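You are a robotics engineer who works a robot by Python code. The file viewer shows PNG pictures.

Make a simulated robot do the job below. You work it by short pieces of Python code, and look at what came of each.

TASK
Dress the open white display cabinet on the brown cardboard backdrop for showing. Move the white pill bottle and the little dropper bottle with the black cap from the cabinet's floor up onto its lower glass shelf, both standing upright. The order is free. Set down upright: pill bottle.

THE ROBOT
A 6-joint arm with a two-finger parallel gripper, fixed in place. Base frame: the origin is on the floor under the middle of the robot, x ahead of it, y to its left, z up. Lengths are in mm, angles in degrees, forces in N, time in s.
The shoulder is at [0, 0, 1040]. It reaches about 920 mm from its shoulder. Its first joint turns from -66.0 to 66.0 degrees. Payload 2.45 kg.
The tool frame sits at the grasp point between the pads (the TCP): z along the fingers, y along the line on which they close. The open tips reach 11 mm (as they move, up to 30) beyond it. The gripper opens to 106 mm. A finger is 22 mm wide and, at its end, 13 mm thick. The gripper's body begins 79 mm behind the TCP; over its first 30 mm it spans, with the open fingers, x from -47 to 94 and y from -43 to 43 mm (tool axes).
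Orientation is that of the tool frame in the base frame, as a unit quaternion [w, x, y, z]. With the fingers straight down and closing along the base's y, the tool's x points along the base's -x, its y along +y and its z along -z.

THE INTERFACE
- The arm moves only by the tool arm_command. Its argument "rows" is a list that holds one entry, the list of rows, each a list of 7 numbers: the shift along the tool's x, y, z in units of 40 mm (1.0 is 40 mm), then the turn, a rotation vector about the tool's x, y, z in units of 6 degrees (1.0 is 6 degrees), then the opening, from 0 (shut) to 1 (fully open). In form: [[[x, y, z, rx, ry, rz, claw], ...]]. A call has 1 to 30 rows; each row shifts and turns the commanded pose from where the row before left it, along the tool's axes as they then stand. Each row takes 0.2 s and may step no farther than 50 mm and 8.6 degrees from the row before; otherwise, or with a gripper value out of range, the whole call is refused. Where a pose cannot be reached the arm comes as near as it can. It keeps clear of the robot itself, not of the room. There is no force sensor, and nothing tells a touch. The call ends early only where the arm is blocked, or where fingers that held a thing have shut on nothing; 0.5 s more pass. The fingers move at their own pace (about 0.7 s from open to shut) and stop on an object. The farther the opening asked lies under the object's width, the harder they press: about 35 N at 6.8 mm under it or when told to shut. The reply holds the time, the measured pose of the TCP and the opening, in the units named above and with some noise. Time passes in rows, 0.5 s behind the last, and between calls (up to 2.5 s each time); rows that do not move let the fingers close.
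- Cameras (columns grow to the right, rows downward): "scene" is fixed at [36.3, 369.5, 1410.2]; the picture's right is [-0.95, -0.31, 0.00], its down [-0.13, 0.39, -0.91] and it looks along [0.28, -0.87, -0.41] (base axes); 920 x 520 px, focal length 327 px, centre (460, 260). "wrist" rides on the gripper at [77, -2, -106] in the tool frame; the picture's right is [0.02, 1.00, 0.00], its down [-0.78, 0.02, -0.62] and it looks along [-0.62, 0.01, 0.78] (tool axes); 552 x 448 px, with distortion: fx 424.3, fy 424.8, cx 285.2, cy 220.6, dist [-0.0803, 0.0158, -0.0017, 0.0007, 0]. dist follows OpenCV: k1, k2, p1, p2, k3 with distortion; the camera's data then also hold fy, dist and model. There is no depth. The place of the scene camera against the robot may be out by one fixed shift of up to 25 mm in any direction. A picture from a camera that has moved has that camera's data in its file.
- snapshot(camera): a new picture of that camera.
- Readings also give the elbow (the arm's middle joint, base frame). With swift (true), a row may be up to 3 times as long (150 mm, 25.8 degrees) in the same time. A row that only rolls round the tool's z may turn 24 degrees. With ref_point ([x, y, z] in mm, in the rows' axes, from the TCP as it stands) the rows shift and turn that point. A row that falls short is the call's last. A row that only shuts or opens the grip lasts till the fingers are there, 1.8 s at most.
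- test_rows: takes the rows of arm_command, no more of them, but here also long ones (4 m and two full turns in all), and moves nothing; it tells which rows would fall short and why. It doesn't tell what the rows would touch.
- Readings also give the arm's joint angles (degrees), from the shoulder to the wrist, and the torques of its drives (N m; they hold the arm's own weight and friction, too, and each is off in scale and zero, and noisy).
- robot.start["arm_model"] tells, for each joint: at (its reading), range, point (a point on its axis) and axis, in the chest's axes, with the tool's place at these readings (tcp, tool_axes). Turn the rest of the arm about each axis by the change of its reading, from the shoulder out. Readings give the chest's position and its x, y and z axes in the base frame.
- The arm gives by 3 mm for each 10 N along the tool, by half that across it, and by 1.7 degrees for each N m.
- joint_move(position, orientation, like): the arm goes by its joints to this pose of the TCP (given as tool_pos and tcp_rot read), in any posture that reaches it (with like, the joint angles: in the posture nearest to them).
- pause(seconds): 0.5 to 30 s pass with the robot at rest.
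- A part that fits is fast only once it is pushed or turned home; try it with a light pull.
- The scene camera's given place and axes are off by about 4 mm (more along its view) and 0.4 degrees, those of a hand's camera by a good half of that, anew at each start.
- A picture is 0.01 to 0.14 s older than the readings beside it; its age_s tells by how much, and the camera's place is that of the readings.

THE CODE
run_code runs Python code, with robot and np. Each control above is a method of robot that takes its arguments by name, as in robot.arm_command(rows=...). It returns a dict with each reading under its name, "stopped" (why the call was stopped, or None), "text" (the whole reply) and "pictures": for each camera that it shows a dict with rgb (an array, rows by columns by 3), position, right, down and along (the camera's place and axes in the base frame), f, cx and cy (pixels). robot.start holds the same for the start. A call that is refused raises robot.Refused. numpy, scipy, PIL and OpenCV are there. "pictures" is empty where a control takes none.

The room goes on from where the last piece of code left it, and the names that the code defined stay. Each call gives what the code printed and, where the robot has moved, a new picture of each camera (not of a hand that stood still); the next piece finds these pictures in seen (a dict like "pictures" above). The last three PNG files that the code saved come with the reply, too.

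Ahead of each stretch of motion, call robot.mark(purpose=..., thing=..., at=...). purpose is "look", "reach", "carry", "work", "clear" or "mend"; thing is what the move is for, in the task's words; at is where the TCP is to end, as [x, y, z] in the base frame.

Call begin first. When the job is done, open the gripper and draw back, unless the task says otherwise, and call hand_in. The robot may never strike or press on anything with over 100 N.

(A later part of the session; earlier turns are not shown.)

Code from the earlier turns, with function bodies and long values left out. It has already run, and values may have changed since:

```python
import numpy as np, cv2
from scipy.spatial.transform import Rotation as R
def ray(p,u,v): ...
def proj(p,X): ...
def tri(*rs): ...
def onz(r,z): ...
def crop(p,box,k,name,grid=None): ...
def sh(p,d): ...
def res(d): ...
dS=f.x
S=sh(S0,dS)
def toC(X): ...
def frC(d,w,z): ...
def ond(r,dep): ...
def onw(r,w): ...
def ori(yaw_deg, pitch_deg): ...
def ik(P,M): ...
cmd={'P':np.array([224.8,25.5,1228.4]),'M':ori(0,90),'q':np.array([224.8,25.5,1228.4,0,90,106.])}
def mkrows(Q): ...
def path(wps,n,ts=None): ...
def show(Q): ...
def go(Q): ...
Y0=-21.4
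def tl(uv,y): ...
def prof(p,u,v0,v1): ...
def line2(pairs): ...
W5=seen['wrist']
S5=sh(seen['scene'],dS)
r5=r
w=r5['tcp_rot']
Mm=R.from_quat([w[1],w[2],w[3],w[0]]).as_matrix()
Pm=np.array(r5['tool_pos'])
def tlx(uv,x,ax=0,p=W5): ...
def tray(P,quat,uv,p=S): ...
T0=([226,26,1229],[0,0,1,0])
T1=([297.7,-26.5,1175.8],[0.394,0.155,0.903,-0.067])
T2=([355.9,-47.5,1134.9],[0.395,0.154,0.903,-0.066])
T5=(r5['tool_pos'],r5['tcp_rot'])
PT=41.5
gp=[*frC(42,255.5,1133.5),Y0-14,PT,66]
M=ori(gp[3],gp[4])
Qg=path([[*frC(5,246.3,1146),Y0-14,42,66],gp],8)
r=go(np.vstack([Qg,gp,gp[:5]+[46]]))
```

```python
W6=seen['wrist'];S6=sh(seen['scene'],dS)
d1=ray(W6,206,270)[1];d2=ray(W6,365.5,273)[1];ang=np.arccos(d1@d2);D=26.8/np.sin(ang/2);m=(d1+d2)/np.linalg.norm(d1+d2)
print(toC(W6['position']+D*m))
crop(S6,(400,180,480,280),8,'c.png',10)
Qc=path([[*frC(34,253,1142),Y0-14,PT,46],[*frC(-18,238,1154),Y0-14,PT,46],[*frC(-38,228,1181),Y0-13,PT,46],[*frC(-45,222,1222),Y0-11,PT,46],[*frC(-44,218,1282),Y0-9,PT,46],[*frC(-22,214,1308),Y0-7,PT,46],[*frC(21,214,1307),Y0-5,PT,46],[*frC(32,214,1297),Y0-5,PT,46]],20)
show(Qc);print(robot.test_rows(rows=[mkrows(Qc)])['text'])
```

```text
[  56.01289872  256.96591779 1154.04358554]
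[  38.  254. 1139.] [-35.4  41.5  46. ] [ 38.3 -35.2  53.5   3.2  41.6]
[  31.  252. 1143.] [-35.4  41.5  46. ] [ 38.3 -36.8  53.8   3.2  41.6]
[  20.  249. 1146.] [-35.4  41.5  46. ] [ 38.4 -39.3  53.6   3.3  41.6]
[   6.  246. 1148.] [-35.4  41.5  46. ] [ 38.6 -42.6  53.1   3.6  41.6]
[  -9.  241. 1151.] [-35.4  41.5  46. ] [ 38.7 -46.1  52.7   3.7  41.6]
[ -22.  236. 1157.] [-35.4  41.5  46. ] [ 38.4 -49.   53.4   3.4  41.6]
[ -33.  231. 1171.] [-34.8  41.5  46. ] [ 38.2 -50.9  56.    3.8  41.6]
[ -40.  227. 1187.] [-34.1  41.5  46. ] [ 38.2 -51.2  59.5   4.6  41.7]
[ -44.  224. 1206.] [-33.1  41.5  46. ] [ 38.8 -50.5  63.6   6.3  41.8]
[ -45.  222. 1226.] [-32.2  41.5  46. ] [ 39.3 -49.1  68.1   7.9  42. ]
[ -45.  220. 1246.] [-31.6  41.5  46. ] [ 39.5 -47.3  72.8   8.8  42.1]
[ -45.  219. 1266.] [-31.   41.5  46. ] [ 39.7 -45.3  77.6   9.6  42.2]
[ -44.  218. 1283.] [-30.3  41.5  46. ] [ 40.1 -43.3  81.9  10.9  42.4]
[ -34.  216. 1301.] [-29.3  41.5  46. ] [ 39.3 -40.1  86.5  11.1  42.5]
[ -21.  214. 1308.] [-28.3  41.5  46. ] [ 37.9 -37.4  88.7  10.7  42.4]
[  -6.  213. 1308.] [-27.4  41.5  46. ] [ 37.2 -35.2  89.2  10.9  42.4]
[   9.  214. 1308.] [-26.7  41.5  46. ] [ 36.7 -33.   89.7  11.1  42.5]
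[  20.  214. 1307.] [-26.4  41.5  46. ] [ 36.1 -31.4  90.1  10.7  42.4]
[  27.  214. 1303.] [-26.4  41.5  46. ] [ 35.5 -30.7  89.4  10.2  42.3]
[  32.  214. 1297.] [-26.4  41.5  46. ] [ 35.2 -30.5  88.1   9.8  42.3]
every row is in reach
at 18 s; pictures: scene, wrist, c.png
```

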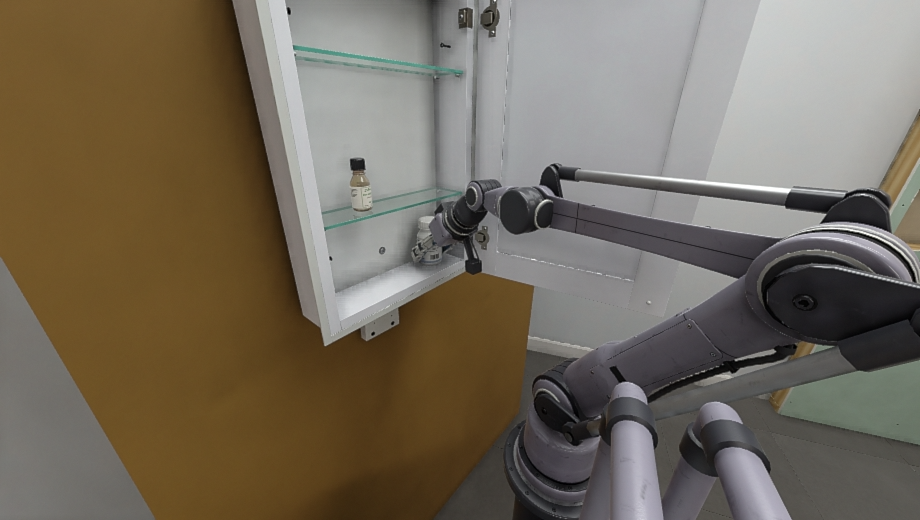

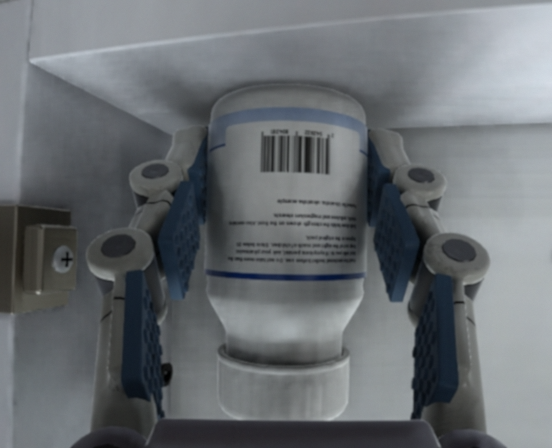

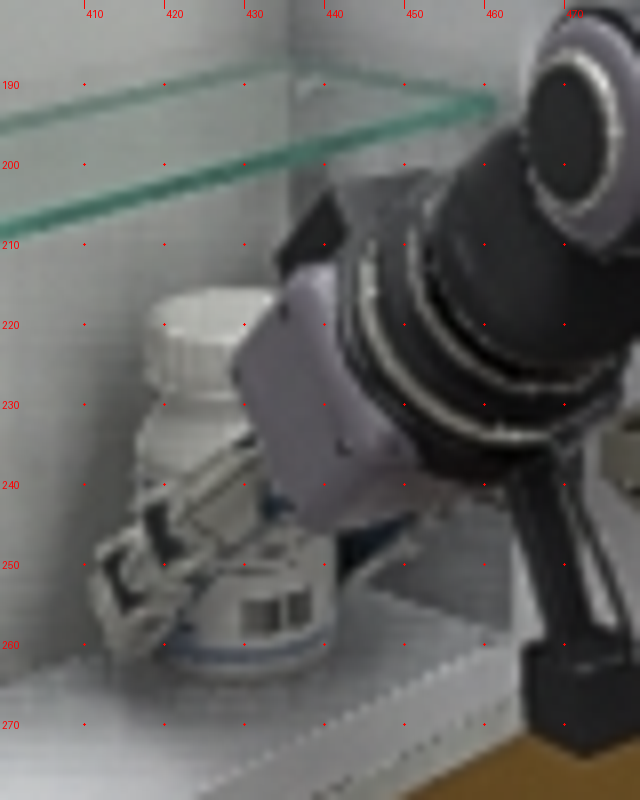

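```python
robot.mark(purpose="carry",thing="pill bottle",at=[float(v) for v in frC(33,214,1285)])
r=go(Qc);r7=r
```

```text
t: 22.1
tool_pos: [310.9, -187.6, 1298.9]
tcp_rot: [0.399, 0.209, 0.888, -0.095]
width: 51.6
joint angles: [35.2, -30.5, 0.0, 61.0, 9.8, 42.3, -13.2]
joint torques: [-0.33, -2.32, -0.25, -8.72, 0.24, -1.3, 0.13]
elbow: [-127.6, 90.2, 1307.9]
joints allow a turn about the tool's z of: [180.0, -160.0]
chest position: [-0.8, 0.4, 1038.9]
chest axes: [[1.0, 0.0, 0.0], [0.0, 1.0, 0.0], [0.0, 0.0, 1.0]]
stopped None err [ 0.2 -0.2  1.9] [-0.06  0.12 -0.14]
at 22 s; pictures: scene, wrist
```

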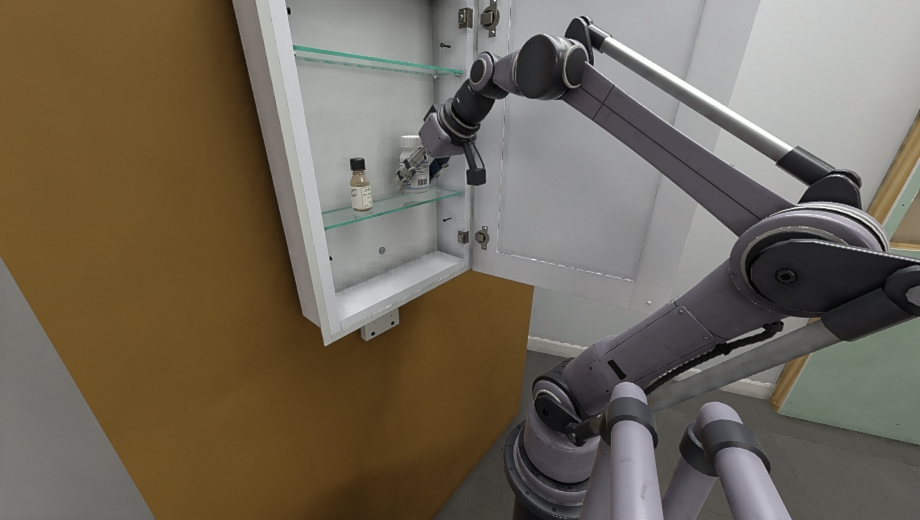

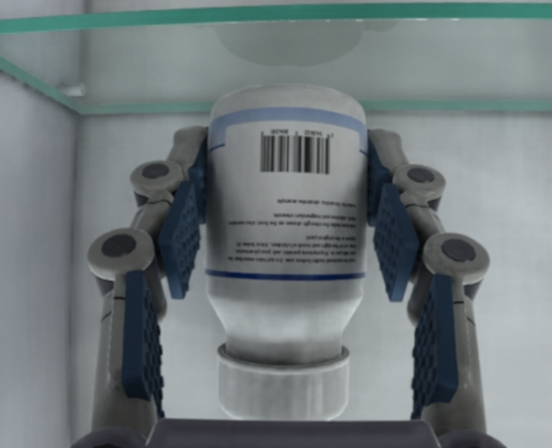

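```python
r=go(path([[*frC(32.5,214,1284.2),Y0-5,PT,46]],4))
```

```text
t: 23.1
tool_pos: [310.1, -187.7, 1287.3]
tcp_rot: [0.4, 0.208, 0.888, -0.095]
width: 51.6
joint angles: [35.0, -31.5, 0.0, 63.0, 9.6, 42.1, -12.9]
joint torques: [-0.06, -4.04, -0.06, -7.15, -0.03, -0.13, 0.15]
elbow: [-135.9, 93.4, 1304.0]
joints allow a turn about the tool's z of: [180.0, -160.0]
chest position: [-0.8, 0.4, 1038.9]
chest axes: [[1.0, 0.0, 0.0], [0.0, 1.0, 0.0], [0.0, 0.0, 1.0]]
stopped None err [-1.1 -0.1  3.1] [-0.13  0.03 -0.03]
at 23 s; pictures: scene, wrist
```

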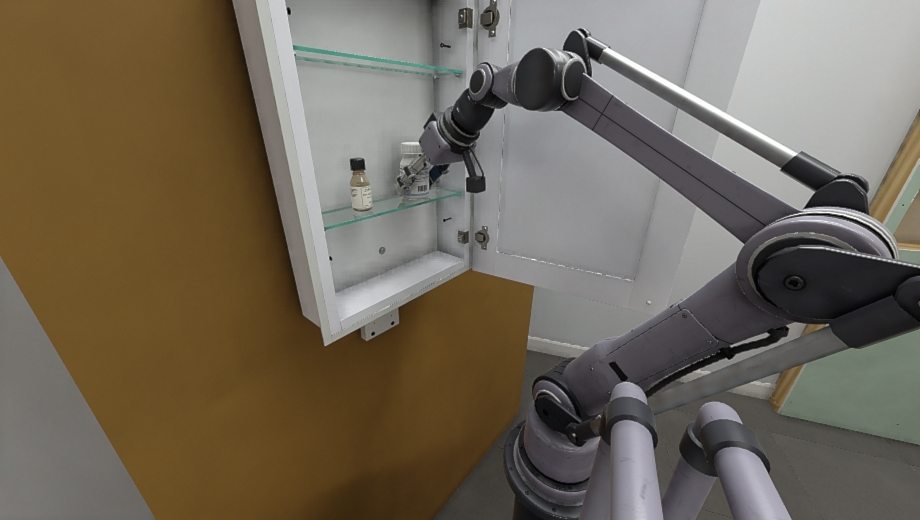

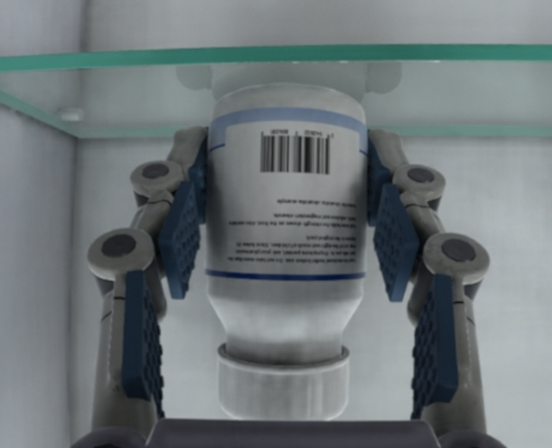

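```python
qo=cmd['q'].copy();qo[5]=76
save=dict(cmd);cmd['q']=qo
Qe=path([[*frC(-20,209.5,1306),Y0-5,PT,86],[*frC(-90,192,1335),Y0-5,45,106]],8);cmd.update(save)
Qe=np.vstack([qo,Qe]);show(Qe)
t=robot.test_rows(rows=[mkrows(Qe)])['text'];print(t)
if 'every row is in reach' in t:
    robot.mark(purpose="clear",thing="pill bottle",at=[float(v) for v in Qe[-1][:3]])
    r=go(Qe)
    p=robot.snapshot(camera='scene')['pictures']['scene'];crop(p,(300,110,500,330),5,'a.png')
```

```text
[  32.  214. 1284.] [-26.4  41.5  76. ] [ 35.1 -31.5  84.9   9.8  42.2]
[  23.  214. 1288.] [-26.4  41.5  77.4] [ 35.7 -32.6  85.3  10.4  42.3]
[   9.  213. 1294.] [-26.4  41.5  80. ] [ 36.7 -34.4  86.1  11.4  42.5]
[ -10.  211. 1302.] [-26.4  41.5  83.7] [ 37.8 -36.5  87.4  12.6  42.8]
[ -30.  208. 1310.] [-26.4  41.6  88.2] [ 38.9 -38.5  89.1  13.7  43.1]
[ -49.  204. 1318.] [-26.4  42.3  93.4] [ 39.7 -39.9  91.6  14.2  43.9]
[ -67.  199. 1326.] [-26.4  43.3  98.6] [ 40.1 -40.7  94.4  14.1  45. ]
[ -81.  195. 1331.] [-26.4  44.3 103.1] [ 40.  -41.1  97.   13.5  45.9]
[ -90.  192. 1335.] [-26.4  45.  106. ] [ 39.6 -41.2  98.6  12.9  46.5]
every row is in reach
t: 25.5
tool_pos: [204.1, -121.5, 1332.6]
tcp_rot: [0.375, 0.211, 0.898, -0.088]
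width: 105.9
joint angles: [40.1, -41.7, 0.0, 40.3, 13.4, 46.3, -19.0]
joint torques: [0.47, 0.76, -0.14, -6.92, 0.41, -0.96, 0.04]
elbow: [-157.4, 131.4, 1274.7]
joints allow a turn about the tool's z of: [190.0, -150.0]
chest position: [-0.8, 0.4, 1038.9]
chest axes: [[1.0, 0.0, 0.0], [0.0, 1.0, 0.0], [0.0, 0.0, 1.0]]
stopped None err [-1.   0.9 -2.4] [-0.14 -0.3  -0.04]
at 26 s; pictures: scene, wrist, a.png
```

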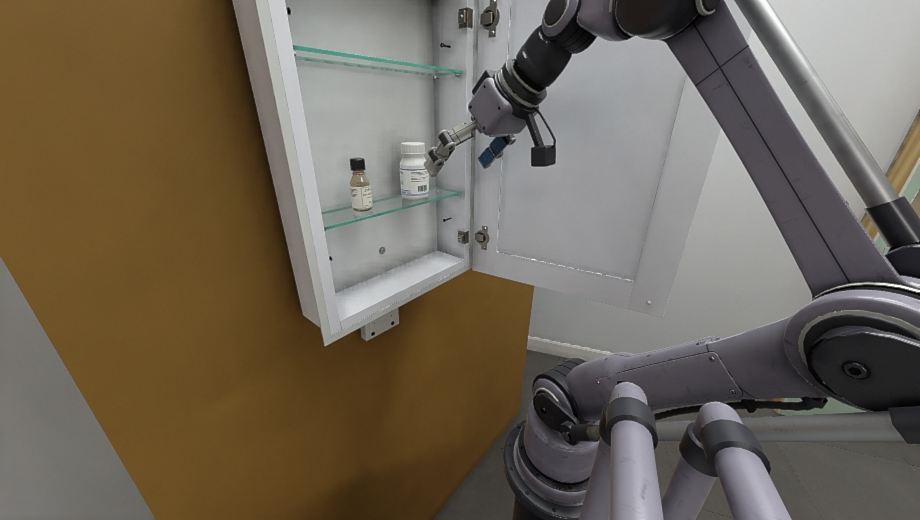

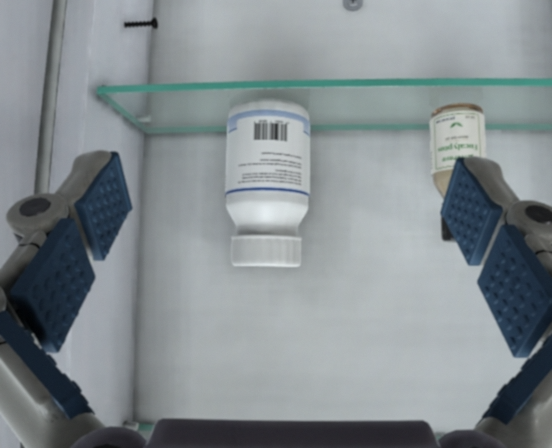

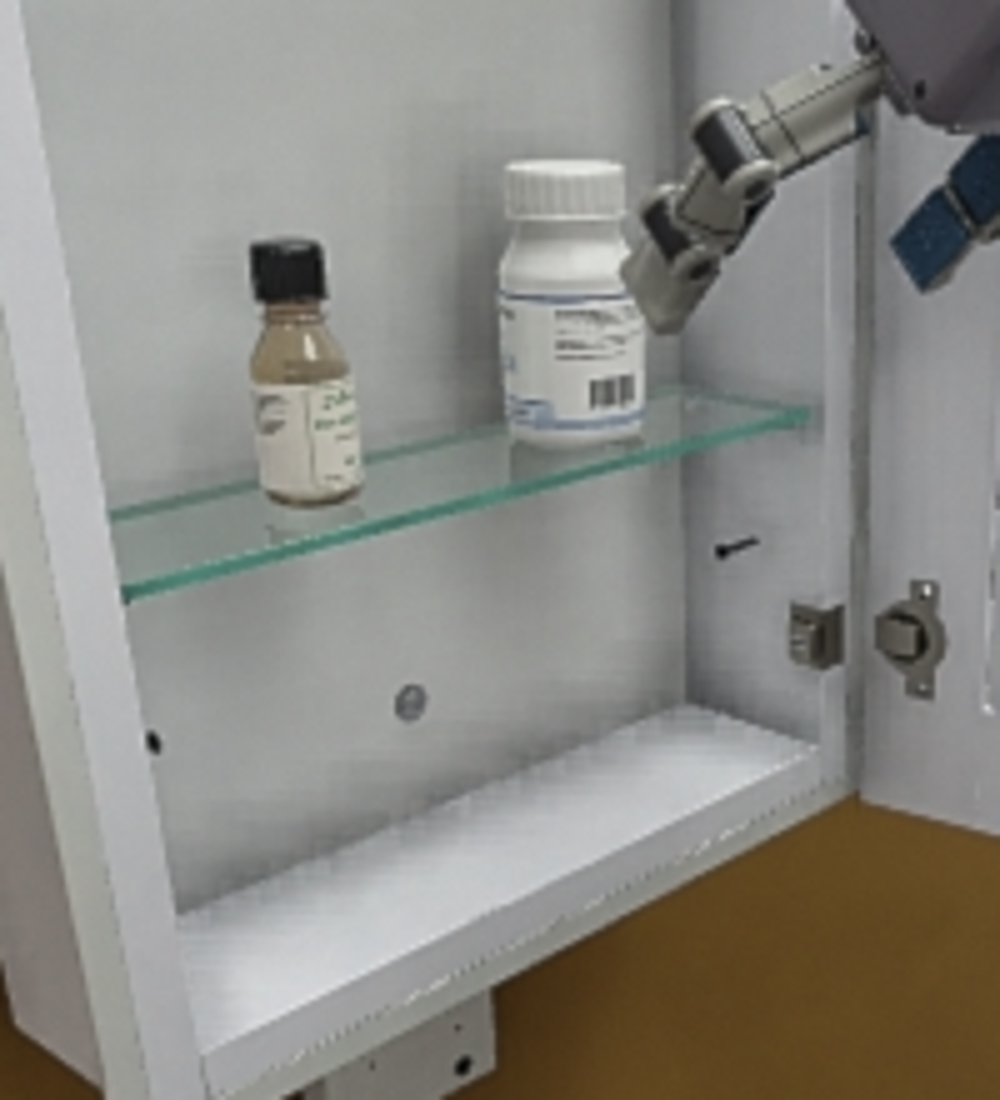

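Request:
hand_in()

```text
Handed in.
```

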